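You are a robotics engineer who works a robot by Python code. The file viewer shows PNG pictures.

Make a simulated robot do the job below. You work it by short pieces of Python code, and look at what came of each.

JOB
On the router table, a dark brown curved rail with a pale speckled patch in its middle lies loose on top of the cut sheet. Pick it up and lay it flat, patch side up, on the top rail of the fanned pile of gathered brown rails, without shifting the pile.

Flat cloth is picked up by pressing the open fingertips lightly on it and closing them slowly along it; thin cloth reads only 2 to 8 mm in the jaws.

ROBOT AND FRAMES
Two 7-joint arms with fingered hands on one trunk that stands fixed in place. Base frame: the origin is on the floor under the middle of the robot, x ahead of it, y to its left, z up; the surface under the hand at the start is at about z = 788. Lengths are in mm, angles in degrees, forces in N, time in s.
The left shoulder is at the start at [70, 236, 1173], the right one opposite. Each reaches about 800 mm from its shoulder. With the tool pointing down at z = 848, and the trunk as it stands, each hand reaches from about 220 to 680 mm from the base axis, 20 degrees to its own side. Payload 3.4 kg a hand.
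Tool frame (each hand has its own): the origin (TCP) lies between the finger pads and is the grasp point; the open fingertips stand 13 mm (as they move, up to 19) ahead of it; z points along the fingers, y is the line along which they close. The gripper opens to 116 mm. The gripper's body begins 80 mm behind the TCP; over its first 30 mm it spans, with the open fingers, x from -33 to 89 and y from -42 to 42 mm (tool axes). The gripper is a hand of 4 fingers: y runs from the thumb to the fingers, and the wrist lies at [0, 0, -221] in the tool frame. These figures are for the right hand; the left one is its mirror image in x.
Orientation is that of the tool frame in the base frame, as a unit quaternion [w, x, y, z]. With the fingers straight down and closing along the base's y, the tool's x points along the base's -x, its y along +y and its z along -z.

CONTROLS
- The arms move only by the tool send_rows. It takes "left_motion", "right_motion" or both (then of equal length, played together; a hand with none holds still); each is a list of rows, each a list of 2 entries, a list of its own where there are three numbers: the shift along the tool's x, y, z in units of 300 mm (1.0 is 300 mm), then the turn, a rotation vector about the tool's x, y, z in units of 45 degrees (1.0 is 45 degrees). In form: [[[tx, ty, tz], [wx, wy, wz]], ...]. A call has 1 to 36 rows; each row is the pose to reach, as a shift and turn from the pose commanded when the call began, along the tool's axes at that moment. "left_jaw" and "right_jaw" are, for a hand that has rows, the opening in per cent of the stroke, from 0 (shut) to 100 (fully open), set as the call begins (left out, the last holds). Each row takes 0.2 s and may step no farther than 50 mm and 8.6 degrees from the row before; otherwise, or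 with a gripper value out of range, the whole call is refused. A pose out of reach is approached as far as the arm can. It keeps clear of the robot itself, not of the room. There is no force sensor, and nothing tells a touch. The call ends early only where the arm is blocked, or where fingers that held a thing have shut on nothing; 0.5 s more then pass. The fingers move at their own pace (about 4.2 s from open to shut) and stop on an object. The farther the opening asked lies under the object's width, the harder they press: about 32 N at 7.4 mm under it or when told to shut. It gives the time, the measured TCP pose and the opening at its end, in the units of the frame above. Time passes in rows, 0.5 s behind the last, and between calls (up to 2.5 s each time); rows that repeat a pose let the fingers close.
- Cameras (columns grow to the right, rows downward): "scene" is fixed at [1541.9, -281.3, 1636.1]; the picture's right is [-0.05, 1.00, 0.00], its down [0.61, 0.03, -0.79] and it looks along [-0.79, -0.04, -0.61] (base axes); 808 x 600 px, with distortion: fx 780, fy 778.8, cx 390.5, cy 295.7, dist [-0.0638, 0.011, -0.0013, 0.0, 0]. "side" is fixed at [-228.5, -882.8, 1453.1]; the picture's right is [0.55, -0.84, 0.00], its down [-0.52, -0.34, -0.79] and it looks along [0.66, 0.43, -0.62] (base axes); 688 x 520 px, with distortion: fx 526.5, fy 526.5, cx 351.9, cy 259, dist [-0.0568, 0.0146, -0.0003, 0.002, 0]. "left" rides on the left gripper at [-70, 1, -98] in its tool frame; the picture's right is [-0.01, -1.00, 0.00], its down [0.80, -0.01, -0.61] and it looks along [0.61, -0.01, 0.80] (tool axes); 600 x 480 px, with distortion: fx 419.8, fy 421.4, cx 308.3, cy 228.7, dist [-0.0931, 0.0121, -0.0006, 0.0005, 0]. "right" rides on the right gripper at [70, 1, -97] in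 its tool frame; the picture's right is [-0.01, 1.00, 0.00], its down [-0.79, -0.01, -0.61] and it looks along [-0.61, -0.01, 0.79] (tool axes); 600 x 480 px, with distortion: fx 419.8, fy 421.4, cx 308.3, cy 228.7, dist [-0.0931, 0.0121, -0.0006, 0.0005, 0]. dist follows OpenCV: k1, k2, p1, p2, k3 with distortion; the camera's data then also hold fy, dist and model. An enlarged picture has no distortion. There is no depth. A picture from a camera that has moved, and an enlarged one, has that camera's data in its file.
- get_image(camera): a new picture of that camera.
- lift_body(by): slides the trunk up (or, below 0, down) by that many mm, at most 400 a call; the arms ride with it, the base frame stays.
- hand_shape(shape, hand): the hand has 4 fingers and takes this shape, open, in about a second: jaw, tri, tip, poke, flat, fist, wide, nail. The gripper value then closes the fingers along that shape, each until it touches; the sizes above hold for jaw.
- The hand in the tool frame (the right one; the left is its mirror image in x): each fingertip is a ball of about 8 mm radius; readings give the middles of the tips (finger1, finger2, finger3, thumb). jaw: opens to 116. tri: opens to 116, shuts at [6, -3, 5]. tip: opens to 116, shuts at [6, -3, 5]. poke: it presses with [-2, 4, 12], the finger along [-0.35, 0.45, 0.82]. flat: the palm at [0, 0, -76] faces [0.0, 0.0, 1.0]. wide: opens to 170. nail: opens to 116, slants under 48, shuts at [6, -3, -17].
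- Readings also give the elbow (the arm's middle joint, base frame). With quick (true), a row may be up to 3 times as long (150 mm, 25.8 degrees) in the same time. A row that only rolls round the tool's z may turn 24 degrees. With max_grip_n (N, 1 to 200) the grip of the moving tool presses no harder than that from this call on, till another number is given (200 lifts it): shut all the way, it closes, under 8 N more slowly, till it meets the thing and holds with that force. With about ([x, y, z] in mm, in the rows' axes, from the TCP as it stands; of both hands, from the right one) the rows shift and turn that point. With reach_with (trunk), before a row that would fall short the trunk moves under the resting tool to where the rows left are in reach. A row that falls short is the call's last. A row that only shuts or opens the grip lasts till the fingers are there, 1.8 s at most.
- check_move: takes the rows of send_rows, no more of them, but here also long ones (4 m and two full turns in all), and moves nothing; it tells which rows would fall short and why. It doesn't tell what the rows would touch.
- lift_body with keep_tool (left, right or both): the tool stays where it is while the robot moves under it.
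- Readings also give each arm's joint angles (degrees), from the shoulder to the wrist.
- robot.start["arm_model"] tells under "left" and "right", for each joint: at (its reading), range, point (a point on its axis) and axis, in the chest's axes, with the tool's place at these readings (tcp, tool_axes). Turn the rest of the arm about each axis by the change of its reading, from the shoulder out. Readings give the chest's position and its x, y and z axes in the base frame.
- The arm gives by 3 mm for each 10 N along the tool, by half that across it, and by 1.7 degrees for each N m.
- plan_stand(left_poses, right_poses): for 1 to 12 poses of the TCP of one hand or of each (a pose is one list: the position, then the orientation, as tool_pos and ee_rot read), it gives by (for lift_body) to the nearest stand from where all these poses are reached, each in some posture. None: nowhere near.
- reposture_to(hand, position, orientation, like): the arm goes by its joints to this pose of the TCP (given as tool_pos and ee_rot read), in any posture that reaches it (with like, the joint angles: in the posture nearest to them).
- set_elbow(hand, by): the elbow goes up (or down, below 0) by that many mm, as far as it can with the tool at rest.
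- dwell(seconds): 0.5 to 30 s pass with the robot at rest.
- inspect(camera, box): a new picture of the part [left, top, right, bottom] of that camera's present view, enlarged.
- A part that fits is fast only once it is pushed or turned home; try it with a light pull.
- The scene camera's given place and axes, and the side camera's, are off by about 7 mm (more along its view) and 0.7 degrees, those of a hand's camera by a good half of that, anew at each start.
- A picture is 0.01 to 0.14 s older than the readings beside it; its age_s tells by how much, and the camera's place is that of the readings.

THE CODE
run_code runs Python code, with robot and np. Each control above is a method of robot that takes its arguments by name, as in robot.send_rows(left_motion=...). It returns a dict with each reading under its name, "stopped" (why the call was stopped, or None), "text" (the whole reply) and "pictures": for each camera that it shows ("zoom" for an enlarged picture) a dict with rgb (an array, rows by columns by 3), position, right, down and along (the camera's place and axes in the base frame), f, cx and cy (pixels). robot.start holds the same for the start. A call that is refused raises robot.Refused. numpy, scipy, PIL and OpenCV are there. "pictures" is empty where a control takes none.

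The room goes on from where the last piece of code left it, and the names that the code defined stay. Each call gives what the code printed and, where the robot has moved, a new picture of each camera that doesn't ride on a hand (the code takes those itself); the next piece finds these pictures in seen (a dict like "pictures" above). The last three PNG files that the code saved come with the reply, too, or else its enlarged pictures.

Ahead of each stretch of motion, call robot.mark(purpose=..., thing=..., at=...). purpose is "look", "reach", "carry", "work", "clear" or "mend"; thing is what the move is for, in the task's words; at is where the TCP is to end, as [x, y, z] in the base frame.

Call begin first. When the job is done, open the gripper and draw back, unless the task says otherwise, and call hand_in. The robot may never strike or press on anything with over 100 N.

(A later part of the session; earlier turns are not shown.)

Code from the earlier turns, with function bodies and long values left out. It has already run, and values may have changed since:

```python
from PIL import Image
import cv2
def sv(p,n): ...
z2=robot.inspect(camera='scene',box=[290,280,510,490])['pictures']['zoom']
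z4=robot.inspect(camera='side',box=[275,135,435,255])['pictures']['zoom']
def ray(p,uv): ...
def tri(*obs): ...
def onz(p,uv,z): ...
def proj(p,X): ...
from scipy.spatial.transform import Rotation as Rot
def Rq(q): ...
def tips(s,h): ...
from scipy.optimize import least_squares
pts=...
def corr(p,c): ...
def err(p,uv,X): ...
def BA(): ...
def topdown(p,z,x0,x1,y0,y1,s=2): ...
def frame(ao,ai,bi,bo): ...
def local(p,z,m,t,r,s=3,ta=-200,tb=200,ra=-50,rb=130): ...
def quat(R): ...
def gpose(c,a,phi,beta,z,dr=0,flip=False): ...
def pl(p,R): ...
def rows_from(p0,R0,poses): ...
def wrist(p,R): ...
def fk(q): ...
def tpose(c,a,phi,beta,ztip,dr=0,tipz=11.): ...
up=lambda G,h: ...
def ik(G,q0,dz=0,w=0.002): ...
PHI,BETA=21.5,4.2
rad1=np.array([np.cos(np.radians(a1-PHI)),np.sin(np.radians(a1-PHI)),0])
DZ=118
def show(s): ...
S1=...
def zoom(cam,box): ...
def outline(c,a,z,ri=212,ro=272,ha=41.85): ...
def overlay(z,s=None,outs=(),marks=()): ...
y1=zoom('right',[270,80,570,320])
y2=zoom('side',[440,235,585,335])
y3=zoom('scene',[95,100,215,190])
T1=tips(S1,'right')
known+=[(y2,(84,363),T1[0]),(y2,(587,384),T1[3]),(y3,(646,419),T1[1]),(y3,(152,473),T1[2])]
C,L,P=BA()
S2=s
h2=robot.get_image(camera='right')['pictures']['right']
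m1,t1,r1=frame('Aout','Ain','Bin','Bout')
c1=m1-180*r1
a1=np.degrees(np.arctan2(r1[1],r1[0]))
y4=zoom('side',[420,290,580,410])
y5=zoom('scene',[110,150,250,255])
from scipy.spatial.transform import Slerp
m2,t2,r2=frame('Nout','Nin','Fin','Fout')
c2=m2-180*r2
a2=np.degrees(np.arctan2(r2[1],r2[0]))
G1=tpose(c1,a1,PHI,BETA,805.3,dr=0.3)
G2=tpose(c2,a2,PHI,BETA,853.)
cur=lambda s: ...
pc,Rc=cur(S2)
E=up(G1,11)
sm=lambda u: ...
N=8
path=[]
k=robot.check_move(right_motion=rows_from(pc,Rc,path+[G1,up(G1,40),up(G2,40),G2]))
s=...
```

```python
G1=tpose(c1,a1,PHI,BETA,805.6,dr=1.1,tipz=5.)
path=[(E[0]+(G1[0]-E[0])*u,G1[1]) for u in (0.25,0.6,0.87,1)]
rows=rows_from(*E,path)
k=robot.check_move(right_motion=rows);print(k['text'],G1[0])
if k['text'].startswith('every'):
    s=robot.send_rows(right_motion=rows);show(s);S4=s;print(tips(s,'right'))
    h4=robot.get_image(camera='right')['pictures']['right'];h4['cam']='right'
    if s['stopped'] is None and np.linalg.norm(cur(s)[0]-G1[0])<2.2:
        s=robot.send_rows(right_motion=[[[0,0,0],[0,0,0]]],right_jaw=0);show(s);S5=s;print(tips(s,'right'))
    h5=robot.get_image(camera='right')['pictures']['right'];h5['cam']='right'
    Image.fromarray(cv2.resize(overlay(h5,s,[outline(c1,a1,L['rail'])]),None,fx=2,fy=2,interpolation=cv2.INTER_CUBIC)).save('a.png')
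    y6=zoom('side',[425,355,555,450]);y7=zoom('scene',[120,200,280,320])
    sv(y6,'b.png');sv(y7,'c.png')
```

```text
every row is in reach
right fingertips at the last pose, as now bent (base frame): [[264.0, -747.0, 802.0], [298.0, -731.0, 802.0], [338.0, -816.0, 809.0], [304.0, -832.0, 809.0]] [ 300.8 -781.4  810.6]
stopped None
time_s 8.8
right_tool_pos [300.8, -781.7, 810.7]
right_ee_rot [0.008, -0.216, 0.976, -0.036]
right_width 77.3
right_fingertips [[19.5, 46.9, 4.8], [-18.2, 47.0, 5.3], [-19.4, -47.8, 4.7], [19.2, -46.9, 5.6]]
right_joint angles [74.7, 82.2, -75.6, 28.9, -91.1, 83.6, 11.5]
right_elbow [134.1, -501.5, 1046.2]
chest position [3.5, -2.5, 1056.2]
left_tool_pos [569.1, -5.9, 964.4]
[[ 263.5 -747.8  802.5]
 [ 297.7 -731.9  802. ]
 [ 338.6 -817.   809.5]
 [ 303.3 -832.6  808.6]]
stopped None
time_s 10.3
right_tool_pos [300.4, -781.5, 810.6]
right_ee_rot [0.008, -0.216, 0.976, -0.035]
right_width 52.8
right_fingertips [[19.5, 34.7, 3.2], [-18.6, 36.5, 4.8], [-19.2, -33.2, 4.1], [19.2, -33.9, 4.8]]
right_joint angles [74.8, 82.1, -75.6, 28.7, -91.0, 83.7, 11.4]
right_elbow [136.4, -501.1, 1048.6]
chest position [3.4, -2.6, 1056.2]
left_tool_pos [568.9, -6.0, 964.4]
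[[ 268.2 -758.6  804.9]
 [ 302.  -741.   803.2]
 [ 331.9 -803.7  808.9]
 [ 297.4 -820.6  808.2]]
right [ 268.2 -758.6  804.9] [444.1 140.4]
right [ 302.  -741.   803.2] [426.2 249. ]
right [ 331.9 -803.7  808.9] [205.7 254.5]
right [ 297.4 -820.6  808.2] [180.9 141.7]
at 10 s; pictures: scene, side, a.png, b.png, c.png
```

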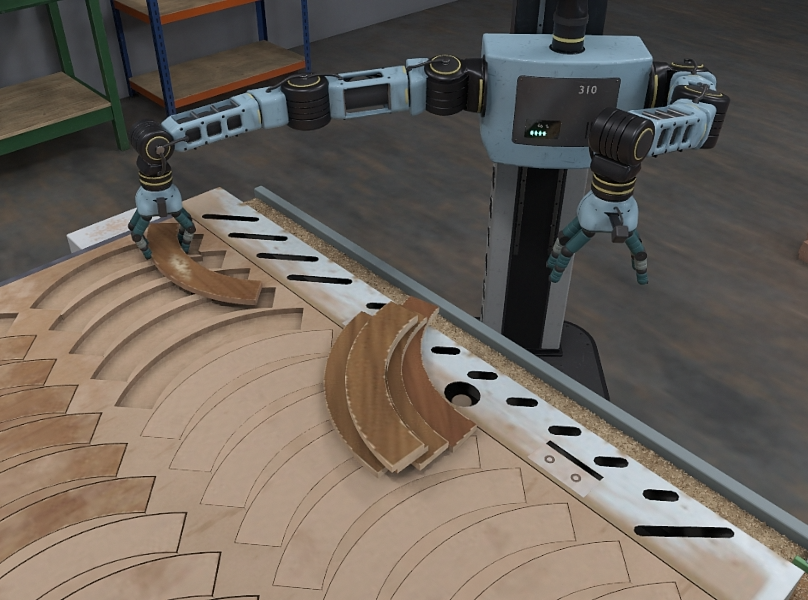

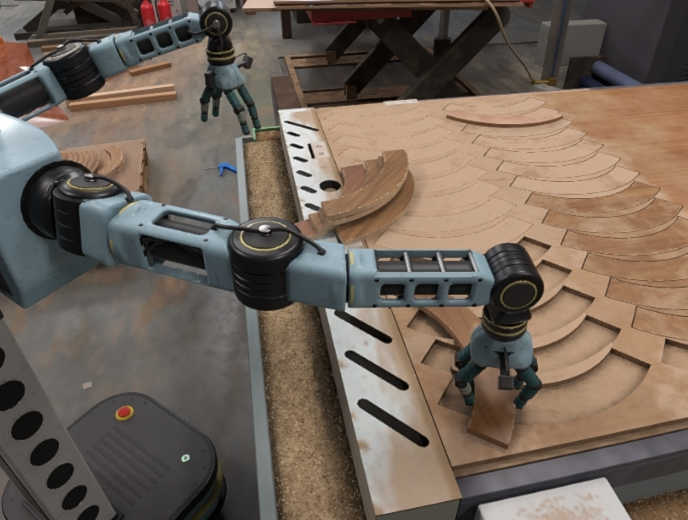

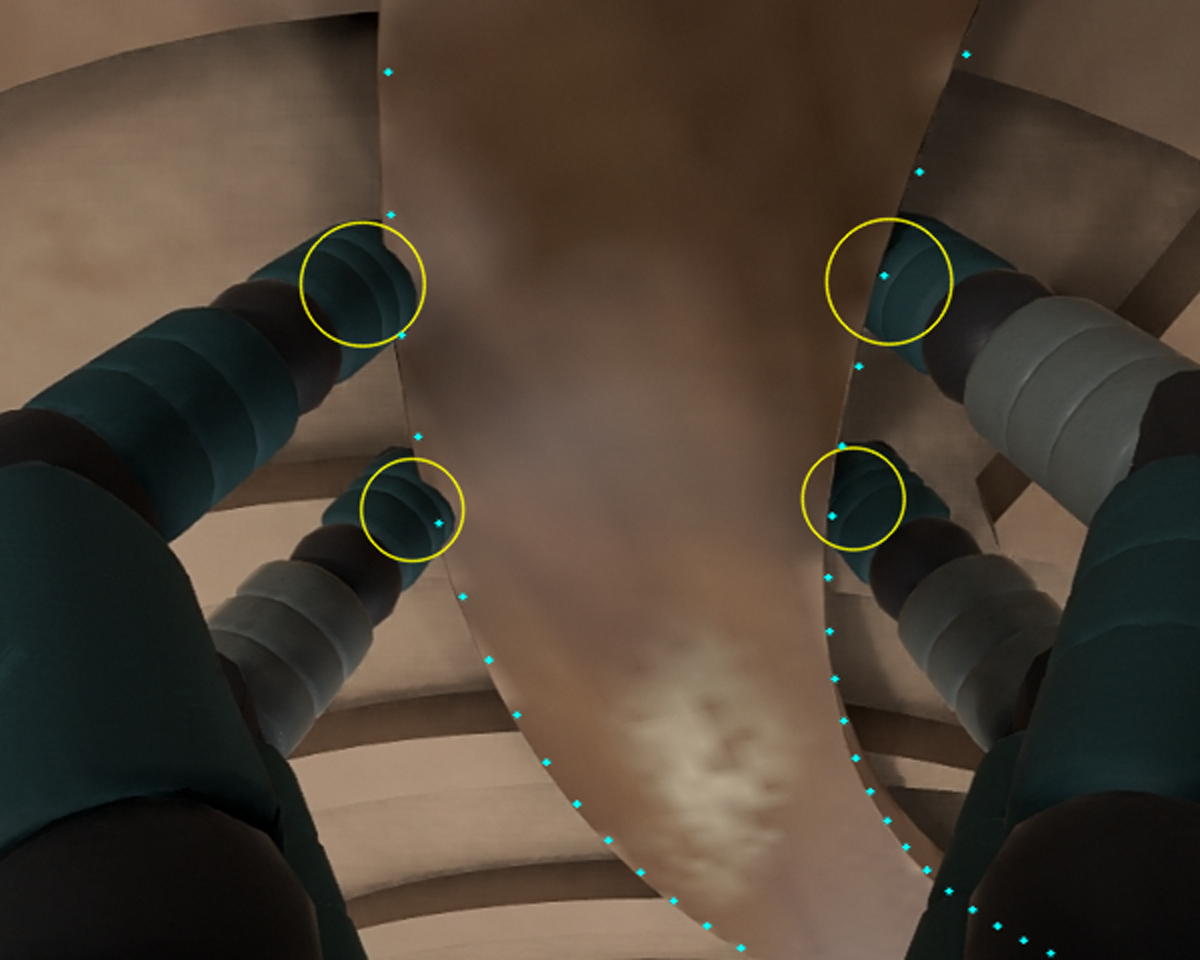

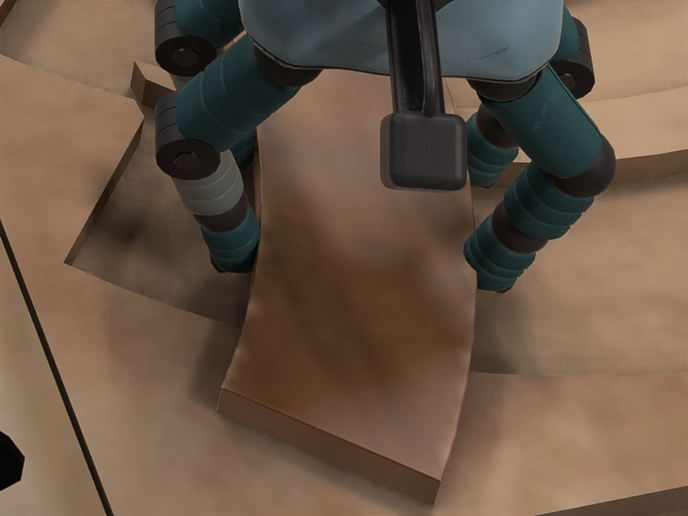

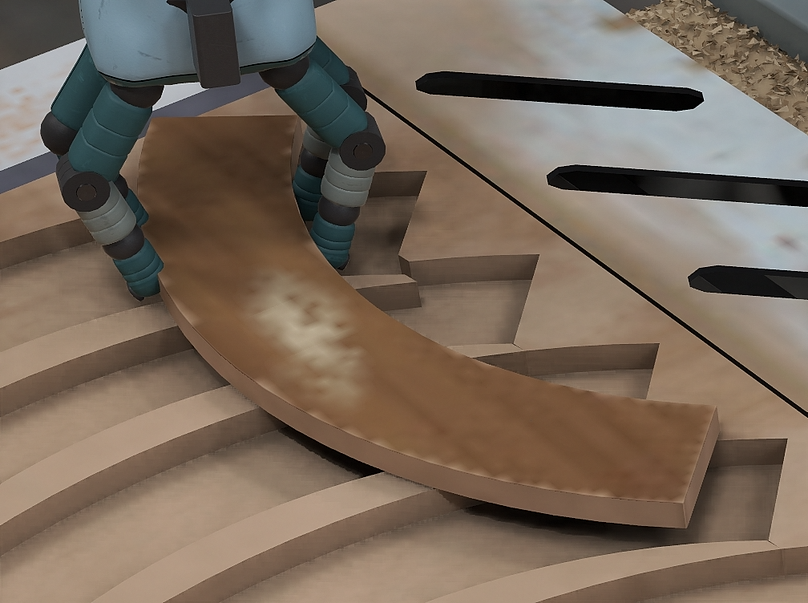

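```python
G2=tpose(c2,a2,PHI,BETA,805.6+47.5,dr=1.1,tipz=5.)
robot.mark(purpose='carry',thing='loose dark brown curved rail',at=[float(v) for v in G2[0]])
path=[(G1[0]+[0,0,h]-rad1*d,G1[1]) for h,d in ((2,0),(7,0),(15,0.5),(24,2),(31,4),(35,5))]
s=robot.send_rows(right_motion=rows_from(*G1,path));show(s);S6=s;CMD=path[-1]
def carry(O,A,B): return B[0]+B[1].apply(A[1].inv().apply(O-A[0]))
O1=outline(c1,a1,L['rail'])
h6=robot.get_image(camera='right')['pictures']['right'];h6['cam']='right'
Oh=carry(O1,cur(S5),cur(s))
Image.fromarray(cv2.resize(overlay(h6,s,[Oh]),None,fx=2,fy=2,interpolation=cv2.INTER_CUBIC)).save('a.png')
y8=zoom('side',[370,255,570,450]);y9=zoom('scene',[120,185,280,305])
Image.fromarray(overlay(y8,None,[Oh])).save('b.png');Image.fromarray(overlay(y9,None,[Oh])).save('c.png')
```

```text
stopped None
time_s 12.0
right_tool_pos [299.6, -776.9, 843.7]
right_ee_rot [0.005, -0.217, 0.976, -0.036]
right_width 52.8
right_fingertips [[19.1, 36.0, 4.1], [-18.6, 36.5, 4.8], [-19.2, -33.2, 4.1], [19.2, -33.9, 4.8]]
right_joint angles [80.0, 85.3, -73.7, 35.0, -97.0, 88.8, 14.3]
right_elbow [118.4, -506.8, 1055.4]
chest position [3.5, -2.7, 1056.2]
left_tool_pos [569.4, -6.3, 965.1]
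right [ 267.2 -752.7  837.1] [447.8 137.9]
right [ 301.1 -736.4  836.2] [426.9 246.3]
right [ 331.1 -799.   841.9] [208.2 252. ]
right [ 296.7 -816.   841.5] [183.8 139.9]
at 12 s; pictures: scene, side, a.png, b.png, c.png
```

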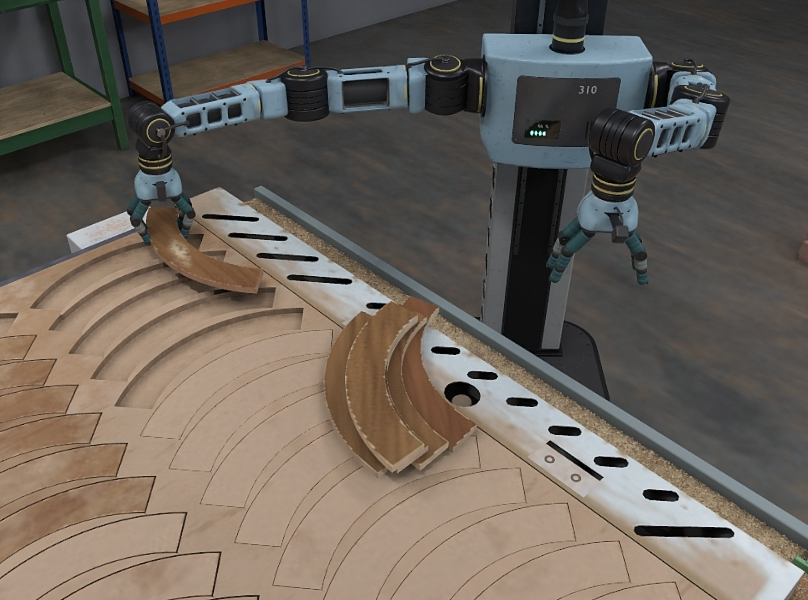

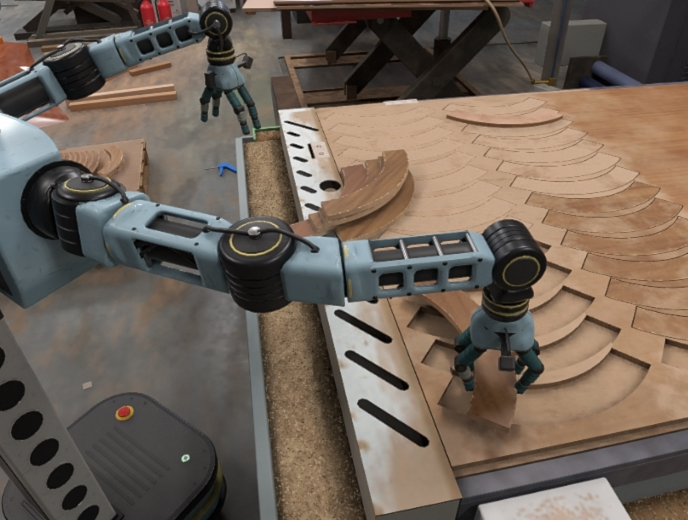

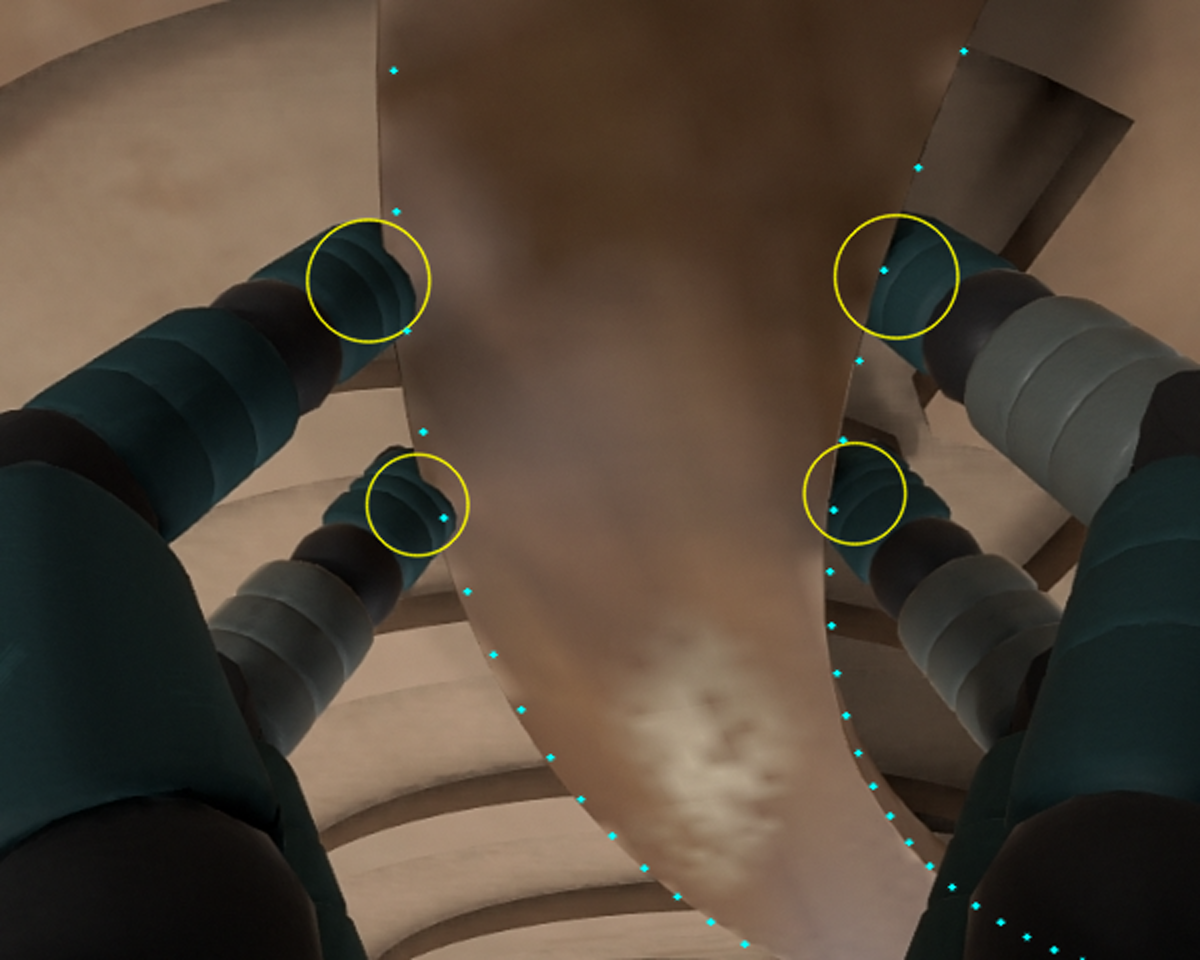

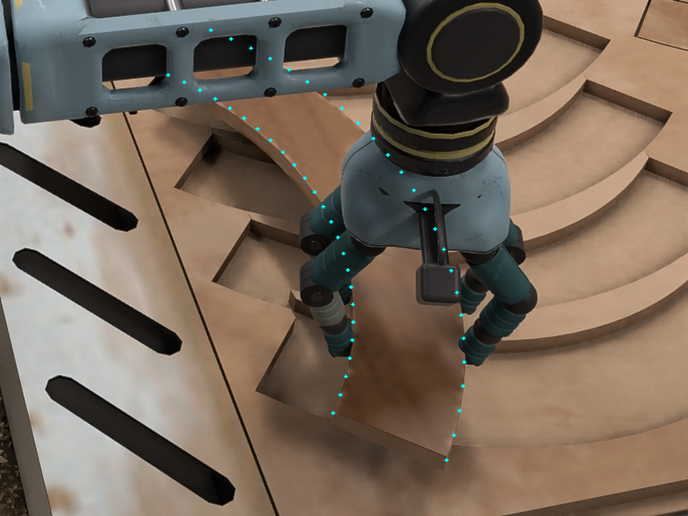

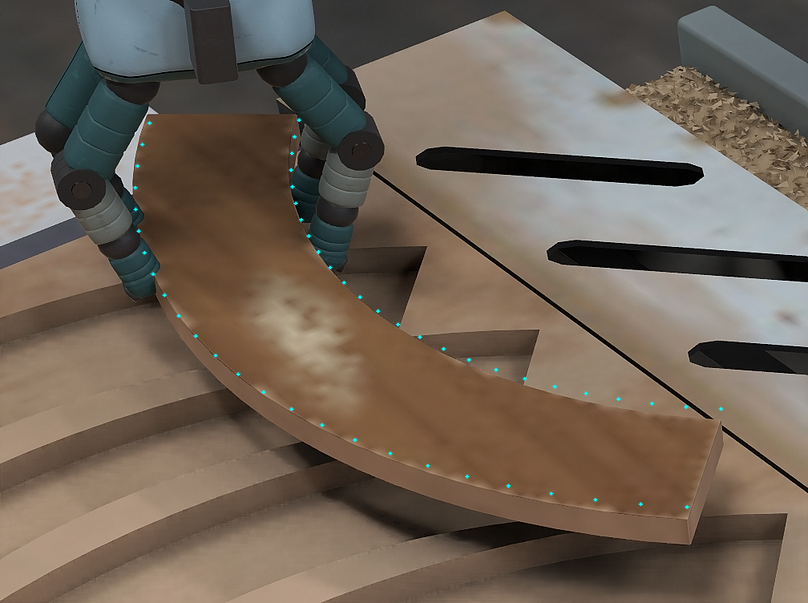

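```python
y10=zoom('scene',[120,185,280,305]);y11=zoom('side',[455,385,535,445])
def shift(a,b,uv,w=22,sr=25):
    u,v=uv;t=cv2.cvtColor(a['rgb'][v-w:v+w,u-w:u+w],cv2.COLOR_RGB2GRAY);S_=cv2.cvtColor(b['rgb'][v-w-sr:v+w+sr,u-w-sr:u+w+sr],cv2.COLOR_RGB2GRAY)
    m=cv2.matchTemplate(S_,t,cv2.TM_CCOEFF_NORMED);_,mx,_,l=cv2.minMaxLoc(m);return np.array(l)-sr,round(mx,2)
print('creep',shift(y9,y10,(688,525)),shift(y9,y10,(150,115)))
def fitrail(obs,A,B):
    X0={n:carry(P[n],A,B) for n in ('Aout','Ain','Bin','Bout')}
    def T(x,X): return B[0]+x[:3]+Rot.from_rotvec(np.radians(x[3:])).apply(X-B[0])
    def f(x): return np.concatenate([err(corr(p,C[p['cam']]),uv,T(x,X0[n]))/0.6 for p,uv,n in obs]+[x[:3]/0.8,x[3:]/[4,4,0.4]])
    r=least_squares(f,np.zeros(6));print('fit',r.x,'res',np.abs(r.fun).max())
    return r.x,{n:T(r.x,X0[n]) for n in X0}
x,Xh=fitrail([(y9,(148,115),'Aout'),(y9,(296,114),'Ain'),(y9,(721,421),'Bin'),(y9,(688,519),'Bout')],cur(S5),cur(S6));print(Xh)
sv(y10,'a.png');sv(y11,'b.png')
```

```text
creep (array([0, 0]), 1.0) (array([0, 0]), 1.0)
fit [-0.2 -0.4  0.5 -0.8  1.2 -0.1] res 0.5642790780168269
{'Aout': array([ 218.9, -828.2,  847.6]), 'Ain': array([ 213.9, -769.2,  846.8]), 'Bin': array([ 409.7, -562.6,  838.1]), 'Bout': array([ 468.6, -564.5,  836.6])}
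at 12 s; pictures: a.png, b.png
```

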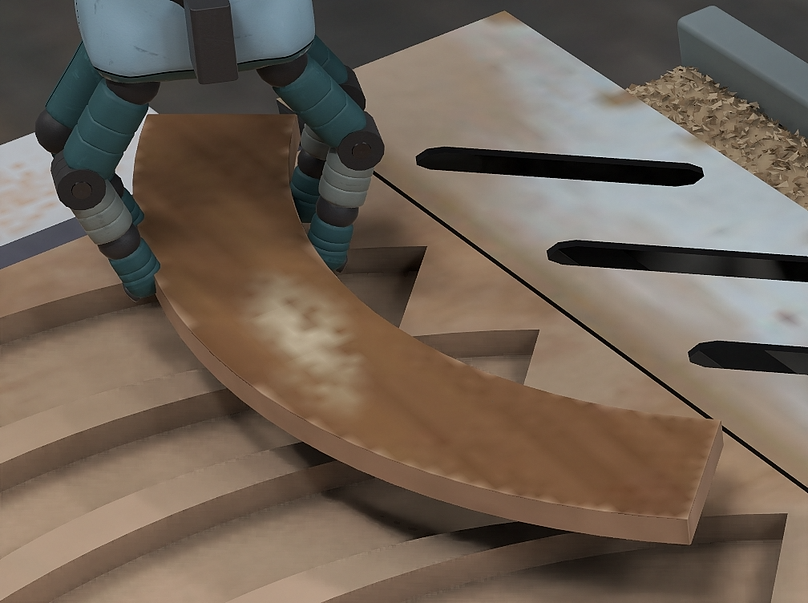

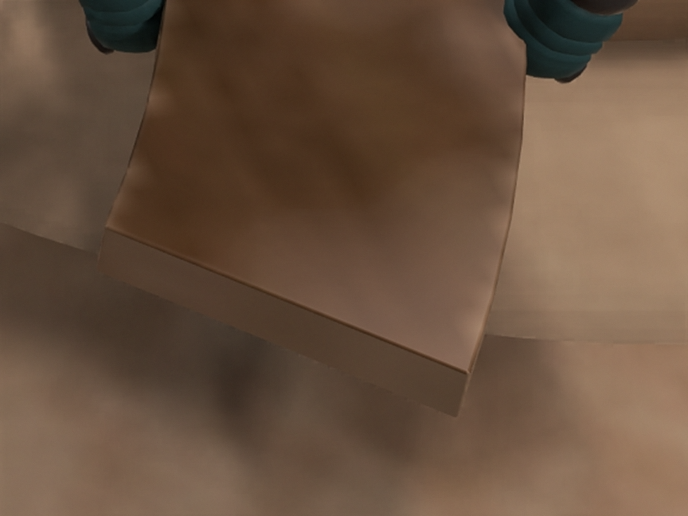

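```python
x,Xh=fitrail([(y9,(148,115),'Aout'),(y9,(296,114),'Ain'),(y9,(721,421),'Bin'),(y9,(688,519),'Bout'),(y11,(106,228),'Ain'),(y11,(469,374),'Aout')],cur(S5),cur(S6));print(Xh)
rad2=np.array([np.cos(np.radians(a2-PHI)),np.sin(np.radians(a2-PHI)),0])
TG=np.array([P[n] for n in ('Nout','Nin','Fin','Fout')])+[0,0,11.8]-3.0*rad2
def goal(Xh,CMD):
    A=np.array([Xh[n] for n in ('Aout','Ain','Bin','Bout')])
    Rr,_=Rot.align_vectors(TG-TG.mean(0),A-A.mean(0))
    return Rr.apply(CMD[0]-A.mean(0))+TG.mean(0),Rr*CMD[1]
G2=goal(Xh,CMD);print(G2[0],G2[1].apply([0,0,1])*57.3)
HV=up(G2,20);N=24;path=[]
sl=Slerp([0,1],Rot.concatenate([CMD[1],HV[1]]));ztop=G2[0][2]+45
for i in range(1,N+1):
    u=sm(min(1,i/(N-2)))
    z=CMD[0][2]+(ztop-CMD[0][2])*sm(min(1,i/7))+(HV[0][2]-ztop)*sm(max(0,(i-16)/8))
    path.append((np.r_[CMD[0][:2]+(HV[0][:2]-CMD[0][:2])*u,z],sl(u)))
rows=rows_from(*CMD,path)
k=robot.check_move(right_motion=rows+rows_from(*CMD,[G2]));print(k['text'])
if k['text'].startswith('every'):
    robot.mark(purpose='carry',thing='loose dark brown curved rail',at=[float(v) for v in G2[0]])
    s=robot.send_rows(right_motion=rows);show(s);S7=s;CMD=path[-1]
    h7=robot.get_image(camera='right')['pictures']['right'];h7['cam']='right';sv(h7,'a.png')
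    w1=zoom('scene',[290,265,510,475]);w2=zoom('side',[275,120,435,240]);sv(w1,'b.png');sv(w2,'c.png')
    for w in (w1,w2): print(proj(corr(w,C[w['cam']]),carry(np.array(list(Xh.values())),cur(S6),cur(S7))))
```

```text
fit [-0.1 -0.4  0.5 -0.8  1.2 -0.1] res 0.6512966699436874
{'Aout': array([ 219. , -828.2,  847.7]), 'Ain': array([ 214. , -769.2,  846.8]), 'Bin': array([ 409.8, -562.6,  838.1]), 'Bout': array([ 468.6, -564.5,  836.6])}
[ 602.9 -341.4  859.9] [  0.4  -4.3 -57.1]
every row is in reach
right fingertips at the last pose, as now bent (base frame): [[595.0, -300.0, 852.0], [631.0, -312.0, 852.0], [609.0, -378.0, 858.0], [573.0, -365.0, 857.0]]
stopped None
time_s 17.6
right_tool_pos [601.4, -340.7, 879.8]
right_ee_rot [0.008, 0.161, 0.986, -0.034]
right_width 52.7
right_fingertips [[19.1, 36.0, 4.1], [-18.6, 36.5, 4.8], [-19.2, -33.2, 4.1], [19.2, -33.9, 4.8]]
right_joint angles [87.9, 38.5, -75.2, 56.8, -103.0, 100.9, 125.0]
right_elbow [302.4, -386.8, 1052.7]
chest position [3.5, -1.3, 1054.8]
left_tool_pos [569.7, -6.3, 965.1]
[[384.3  55.9]
 [462.7  95.7]
 [487.6 462.2]
 [394.9 526.5]]
[[219.5 354.6]
 [187.5 295.1]
 [452.8  80.8]
 [549.4  72. ]]
at 18 s; pictures: scene, side, a.png, b.png, c.png
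```

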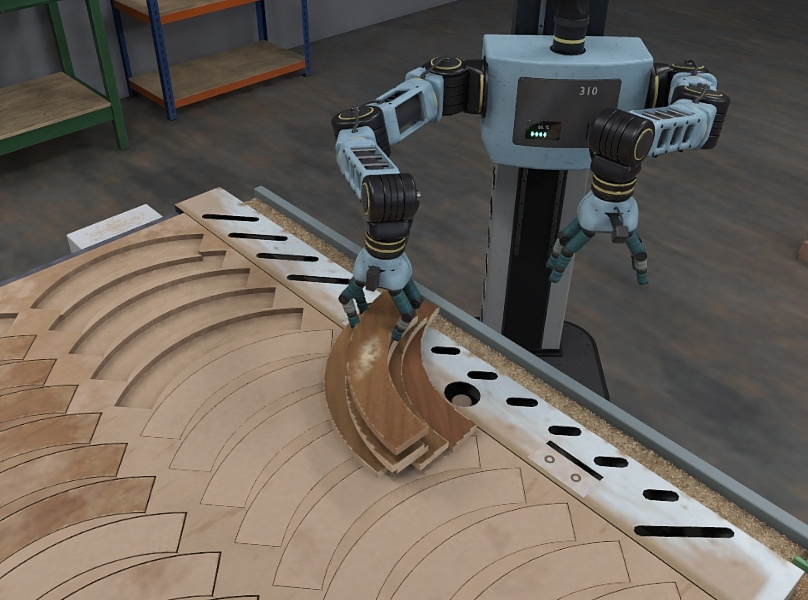

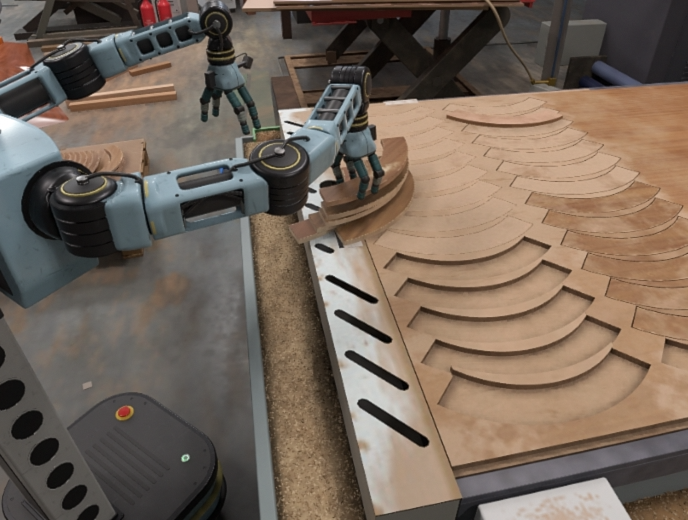

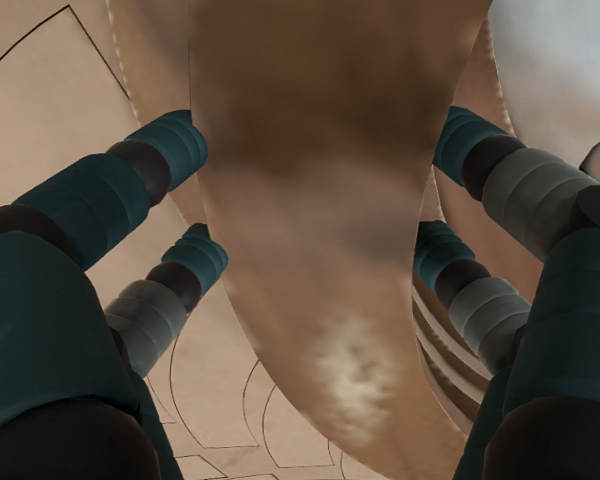

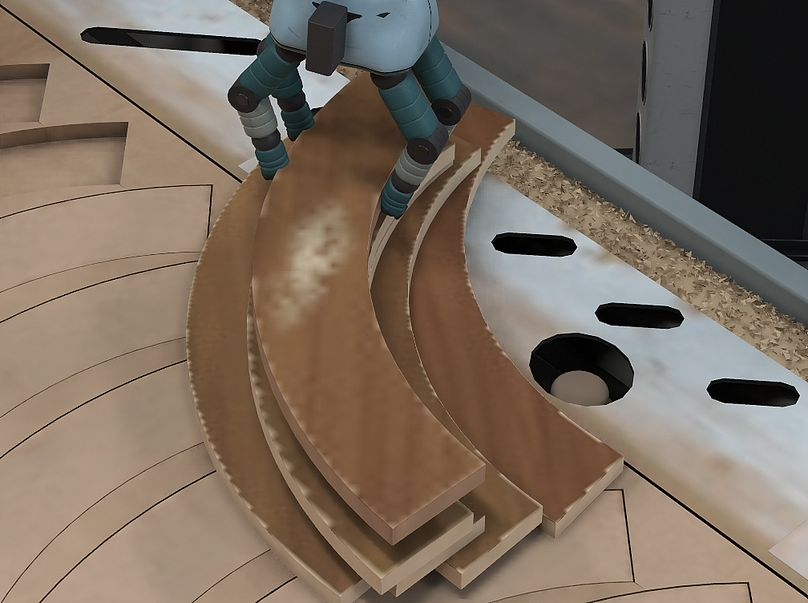

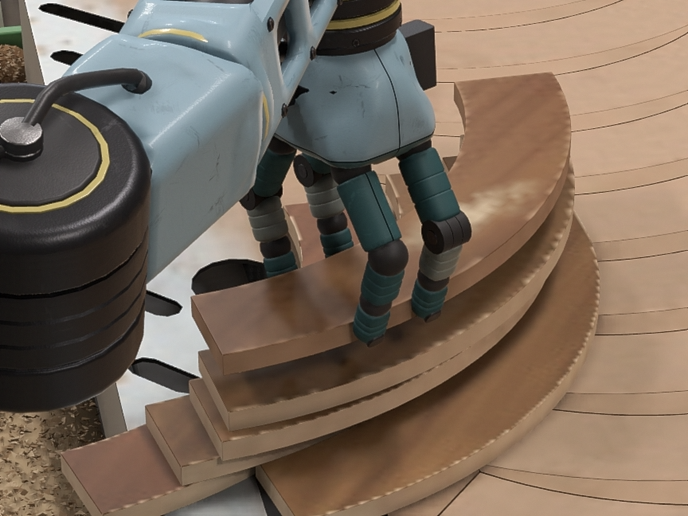

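```python
cz=lambda z:corr(z,C[z['cam']])
for n,m,a,b,a0,b0 in (('Bin','Fin',(484,462),(454,82),(473,470),(461,71)),('Bout','Fout',(393,527),(551,72),(383,534),(555,63))):
    X,e=tri((cz(w1),a),(cz(w2),b));Y,e2=tri((cz(z2),a0),(cz(z4),b0));print(n,X,e,m,Y,e2,'diff',X-Y)
pred=carry(np.array(list(Xh.values())),cur(S6),cur(S7));print(pred,'\n',pred-TG)
for n,m,b,b0,z in (('Aout','Nout',(222,356),(229,347),pred[0,2]),('Ain','Nin',(191,296),(198,288),pred[1,2])):
    print(n,onz(cz(w2),b,z)-onz(cz(z4),b0,L['pile']))
print('wanted xy',-3*rad2)
w3=zoom('side',[305,165,400,236]);w4=zoom('scene',[335,280,445,362]);sv(w3,'a.png');sv(w4,'b.png')
Image.fromarray(cv2.resize(overlay(h7,None,[outline(c2,a2,L['pile'])]),None,fx=2,fy=2,interpolation=cv2.INTER_CUBIC)).save('c.png')
```

```text
Bin [ 828.5 -262.7  881.2] [0.3, 0.3] Fin [ 830.  -267.3  847.4] [0.1, 0.1] diff [-1.5  4.6 33.9]
Bout [ 870.7 -304.   881.6] [0.0, 0.0] Fout [ 870.6 -308.7  846.8] [0.1, 0.1] diff [ 0.2  4.7 34.7]
[[ 507.6 -322.3  880.6]
 [ 544.6 -276.1  880.8]
 [ 829.  -261.3  881.6]
 [ 870.3 -303.2  881.6]] 
 [[-3.4  0.3 21.5]
 [-3.1  1.3 21.8]
 [-2.   3.4 22.5]
 [-1.2  2.4 22.5]]
Aout [-3.3  0.7 33.3]
Ain [-1.9  1.6 33.6]
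wanted xy [ 1.   2.8 -0. ]
at 18 s; pictures: a.png, b.png, c.png
```

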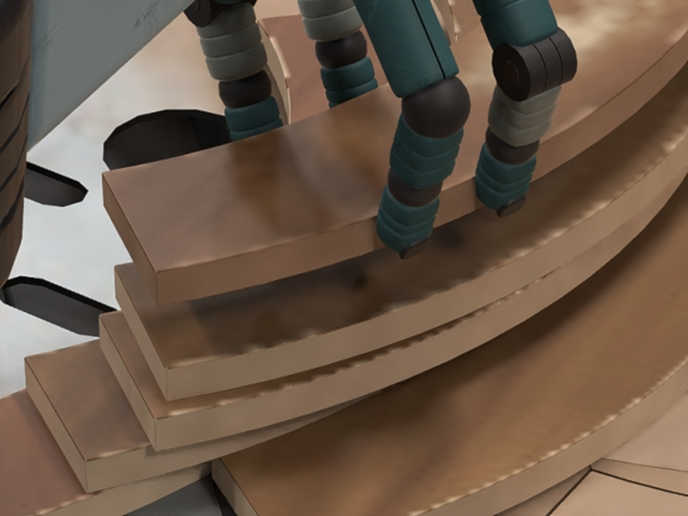

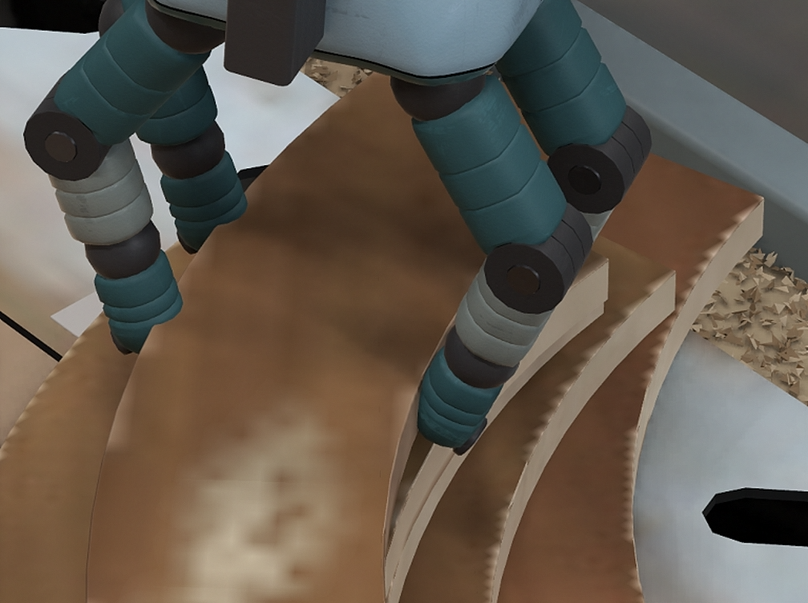

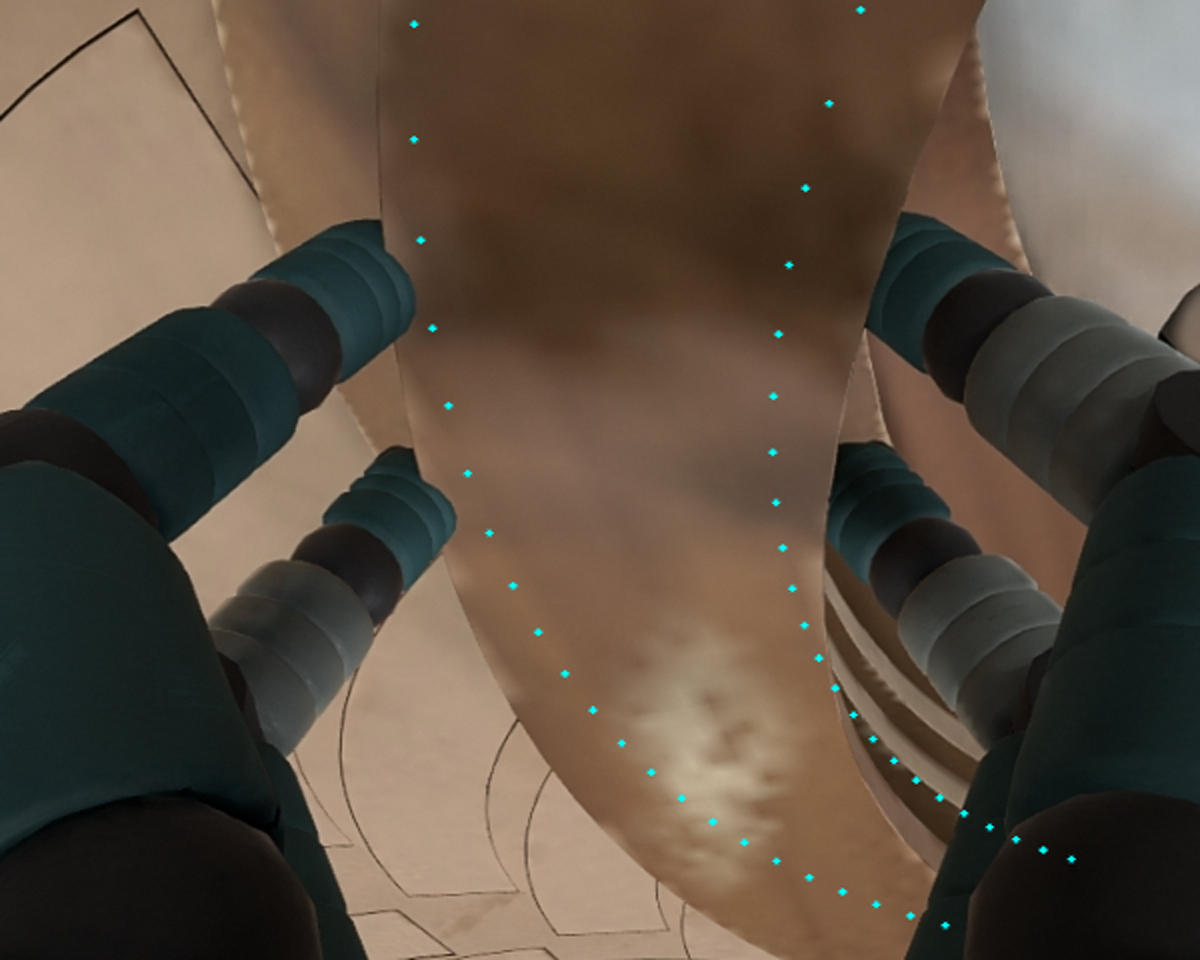

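```python
dR=np.radians([0,0.4,-0.45]);dp=np.array([2.3,1.2,-22.2])
path=[]
for u,v in ((0.12,0.25),(0.35,0.6),(0.58,0.9),(0.76,1),(0.88,1),(0.95,1),(1,1)):
    path.append((CMD[0]+dp*[v,v,u],Rot.from_rotvec(dR*v)*CMD[1]))
s=robot.send_rows(right_motion=rows_from(*CMD,path));show(s);S8=s;CMD=path[-1];print(cur(S8)[0]-cur(S7)[0])
w5=zoom('scene',[290,280,510,490]);w6=zoom('side',[275,135,435,255]);w7=zoom('side',[305,165,400,236]);sv(w5,'a.png');sv(w6,'b.png');sv(w7,'c.png')
```

```text
stopped None
time_s 19.3
right_tool_pos [603.2, -338.7, 860.0]
right_ee_rot [0.006, 0.165, 0.986, -0.034]
right_width 52.8
right_fingertips [[19.1, 36.0, 4.1], [-18.6, 36.5, 4.8], [-19.2, -33.2, 4.1], [19.2, -33.9, 4.8]]
right_joint angles [85.9, 38.0, -75.6, 56.0, -103.3, 98.8, 125.3]
right_elbow [300.2, -383.6, 1044.7]
chest position [3.2, -1.3, 1054.8]
left_tool_pos [569.5, -6.3, 965.3]
[  1.8   2.  -19.8]
at 19 s; pictures: scene, side, a.png, b.png, c.png
```

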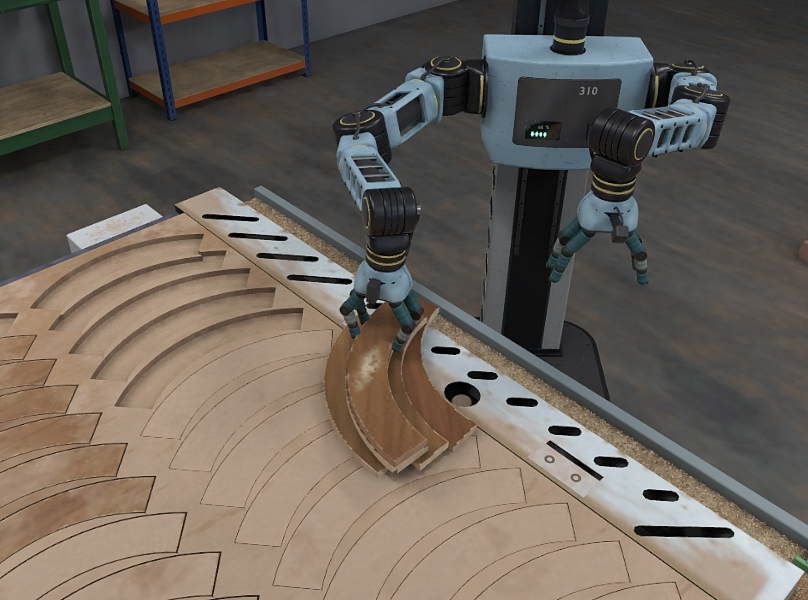

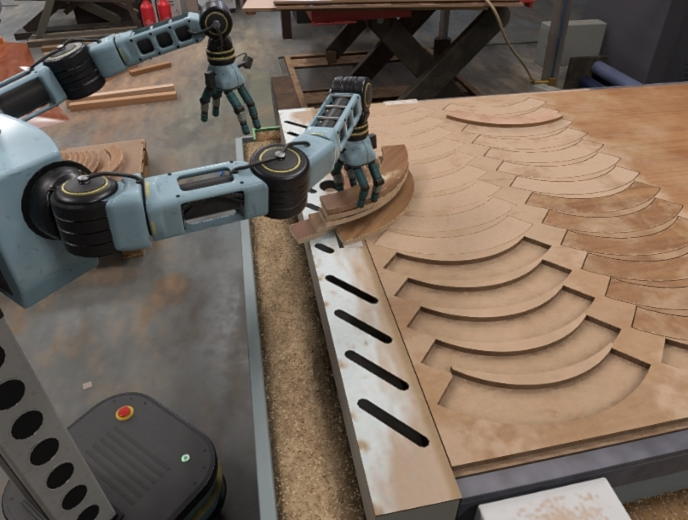

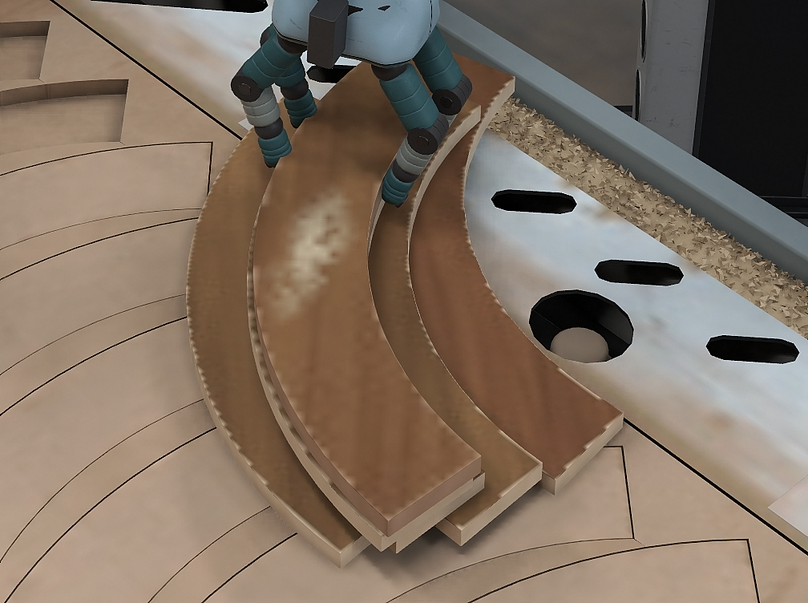

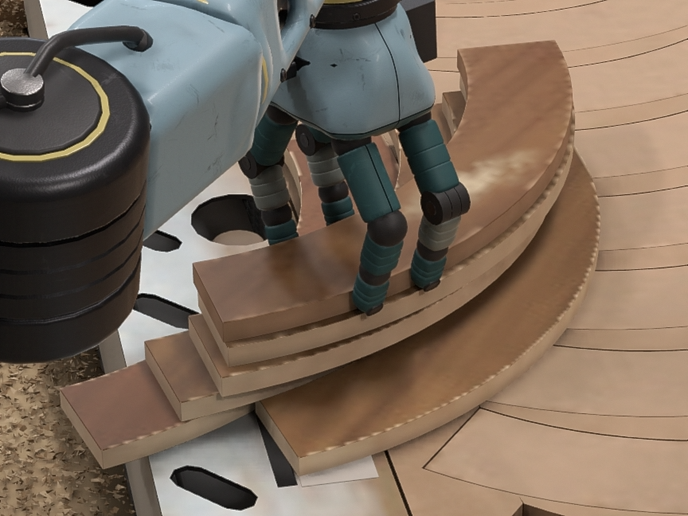

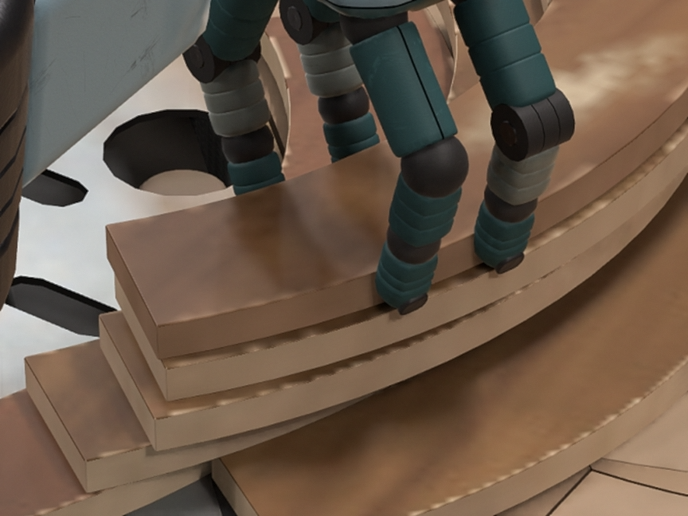

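```python
d=[]
for a,b,a0,b0 in (((481,457),(457,50),(473,470),(461,71)),((388,520),(555,41),(383,534),(555,63))):
    d.append(tri((cz(w5),a),(cz(w6),b))[0]-tri((cz(z2),a0),(cz(z4),b0))[0])
print(d)
if max(v[2] for v in d)<14.5:
    END=CMD[0]+[-60,0,115]
    robot.mark(purpose='clear',thing='rail laid on the pile',at=[float(v) for v in END])
    s=robot.send_rows(right_motion=[[[0,0,0],[0,0,0]]],right_jaw=68);show(s)
    if s['right_width']>70:
        N=10;path=[(CMD[0]+[-60*sm(max(0,(i-3)/(N-3))),0,115*sm(i/N)],CMD[1]) for i in range(1,N+1)]
        s=robot.send_rows(right_motion=rows_from(*CMD,path),right_jaw=100);show(s);CMD=path[-1]
    w8=zoom('scene',[290,280,510,490]);w9=zoom('side',[275,135,435,255]);sv(w8,'a.png');sv(w9,'b.png')
    h9=robot.get_image(camera='right')['pictures']['right'];h9['cam']='right';sv(h9,'c.png')
```

```text
[array([ 2. ,  3.9, 11.6]), array([ 2.6,  2.3, 12.7])]
stopped None
time_s 20.5
right_tool_pos [603.1, -338.1, 856.2]
right_ee_rot [0.006, 0.166, 0.985, -0.036]
right_width 80.3
right_fingertips [[18.4, 47.7, 4.2], [-19.2, 47.4, 5.3], [-19.4, -48.0, 5.1], [18.8, -48.0, 4.7]]
right_joint angles [85.8, 37.8, -75.8, 55.9, -103.6, 98.8, 125.4]
right_elbow [304.3, -381.5, 1045.3]
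chest position [3.1, -1.1, 1054.8]
left_tool_pos [569.5, -6.2, 965.2]
stopped None
time_s 23.0
right_tool_pos [543.1, -339.0, 971.2]
right_ee_rot [0.006, 0.165, 0.986, -0.036]
right_width 115.8
right_fingertips [[19.3, 65.6, 4.6], [-19.5, 66.4, 4.7], [-19.7, -65.4, 5.0], [18.7, -67.1, 5.1]]
right_joint angles [102.5, 48.5, -83.6, 73.4, -90.6, 109.1, 133.7]
right_elbow [267.3, -424.3, 1102.8]
chest position [3.7, -1.4, 1053.9]
left_tool_pos [569.4, -6.2, 965.2]
at 23 s; pictures: scene, side, a.png, b.png, c.png
```

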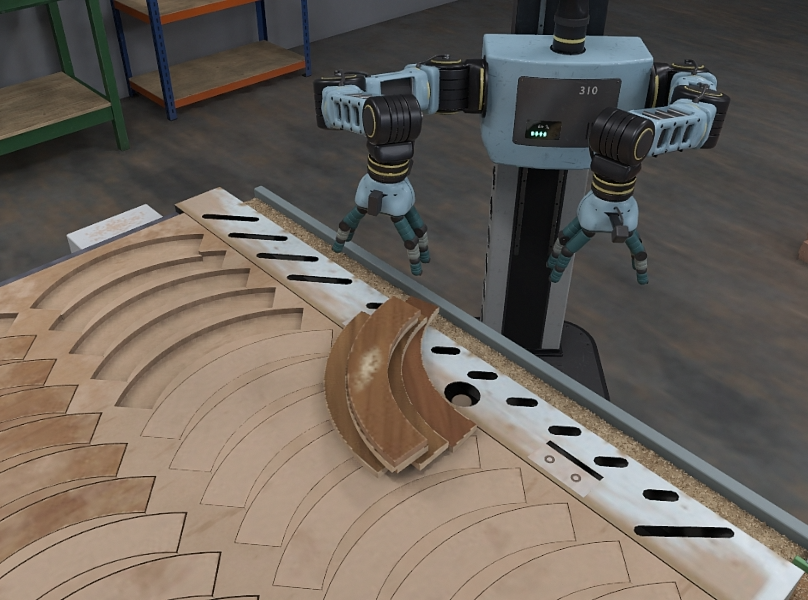

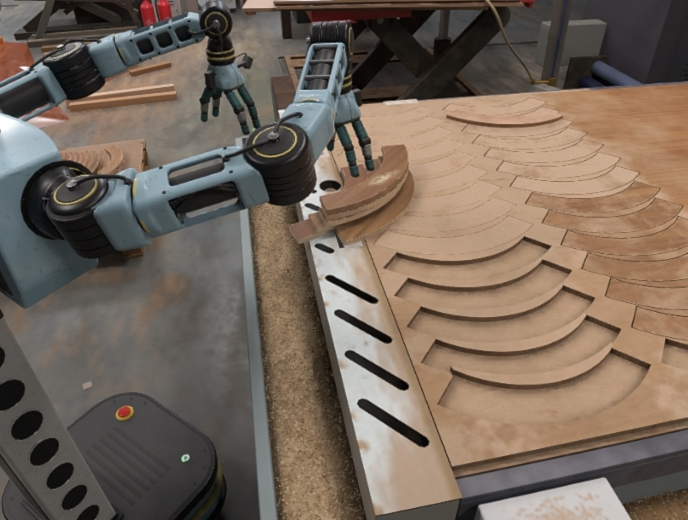

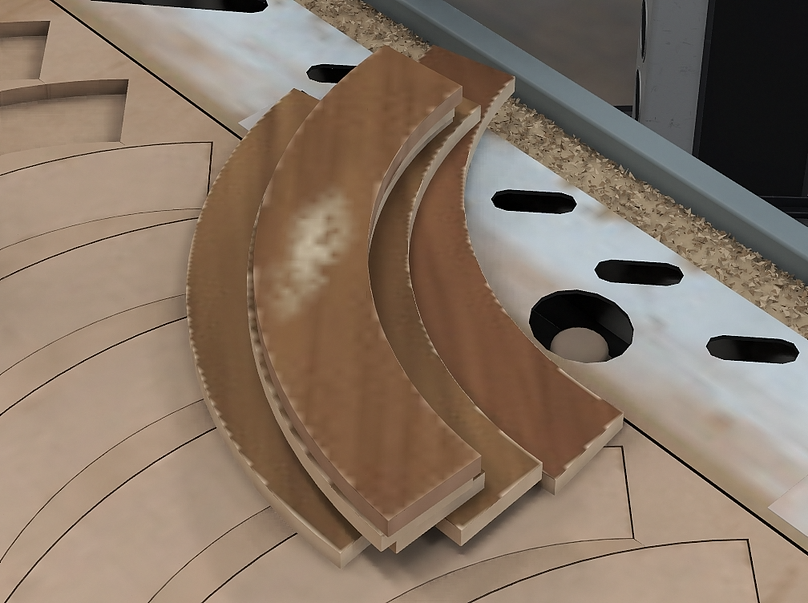

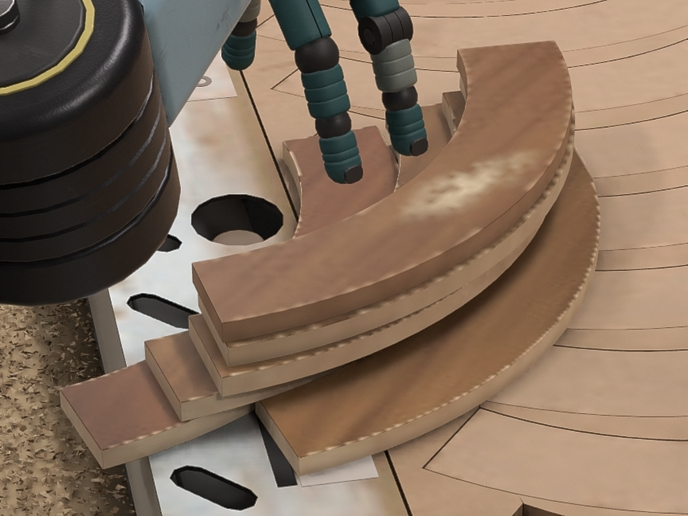

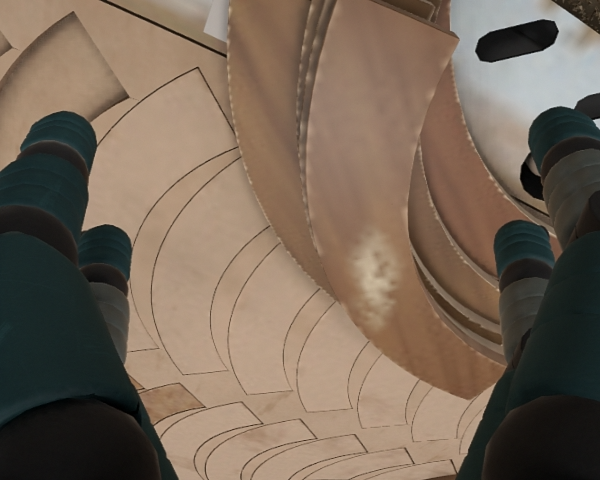

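```python
f1=zoom('scene',[290,280,510,490]);f2=zoom('side',[275,135,435,255])
for n,a,b,a0,b0 in (('near out',(387,45),(223,323),(379,61),(229,347)),('near in',(462,85),(192,264),(454,101),(198,288)),('far in',(481,457),(457,50),(473,470),(461,71)),('far out',(388,520),(555,41),(383,534),(555,63))):
    print(n,tri((cz(w8),a),(cz(w9),b))[0]-tri((cz(z2),a0),(cz(z4),b0))[0])
print('pile shifts px',[shift(z2,f1,uv,w=10,sr=8) for uv in ((620,418),(540,468),(462,533),(340,556),(512,80),(386,549))],[shift(z4,f2,uv,w=9,sr=8) for uv in ((230,357),(222,385),(182,410),(103,455),(298,460))])
print('rail since release',shift(w8,f1,(388,520)),shift(w8,f1,(455,90)))
Image.fromarray(np.hstack([z2['rgb'][400:590,300:640],f1['rgb'][400:590,300:640]])).resize((1360,380)).save('a.png')
```

```text
near out [ 0.8  4.3 12.3]
near in [ 1.   4.1 12.5]
far in [ 2.   3.9 11.6]
far out [ 2.6  2.3 12.7]
pile shifts px [(array([0, 0]), 1.0), (array([0, 0]), 1.0), (array([0, 0]), 0.99), (array([0, 0]), 1.0), (array([0, 0]), 0.98), (array([0, 0]), 1.0)] [(array([0, 0]), 0.97), (array([0, 0]), 0.99), (array([0, 0]), 1.0), (array([0, 0]), 0.89), (array([0, 0]), 0.99)]
rail since release (array([0, 0]), 1.0) (array([0, 0]), 1.0)
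at 23 s; pictures: a.png
```

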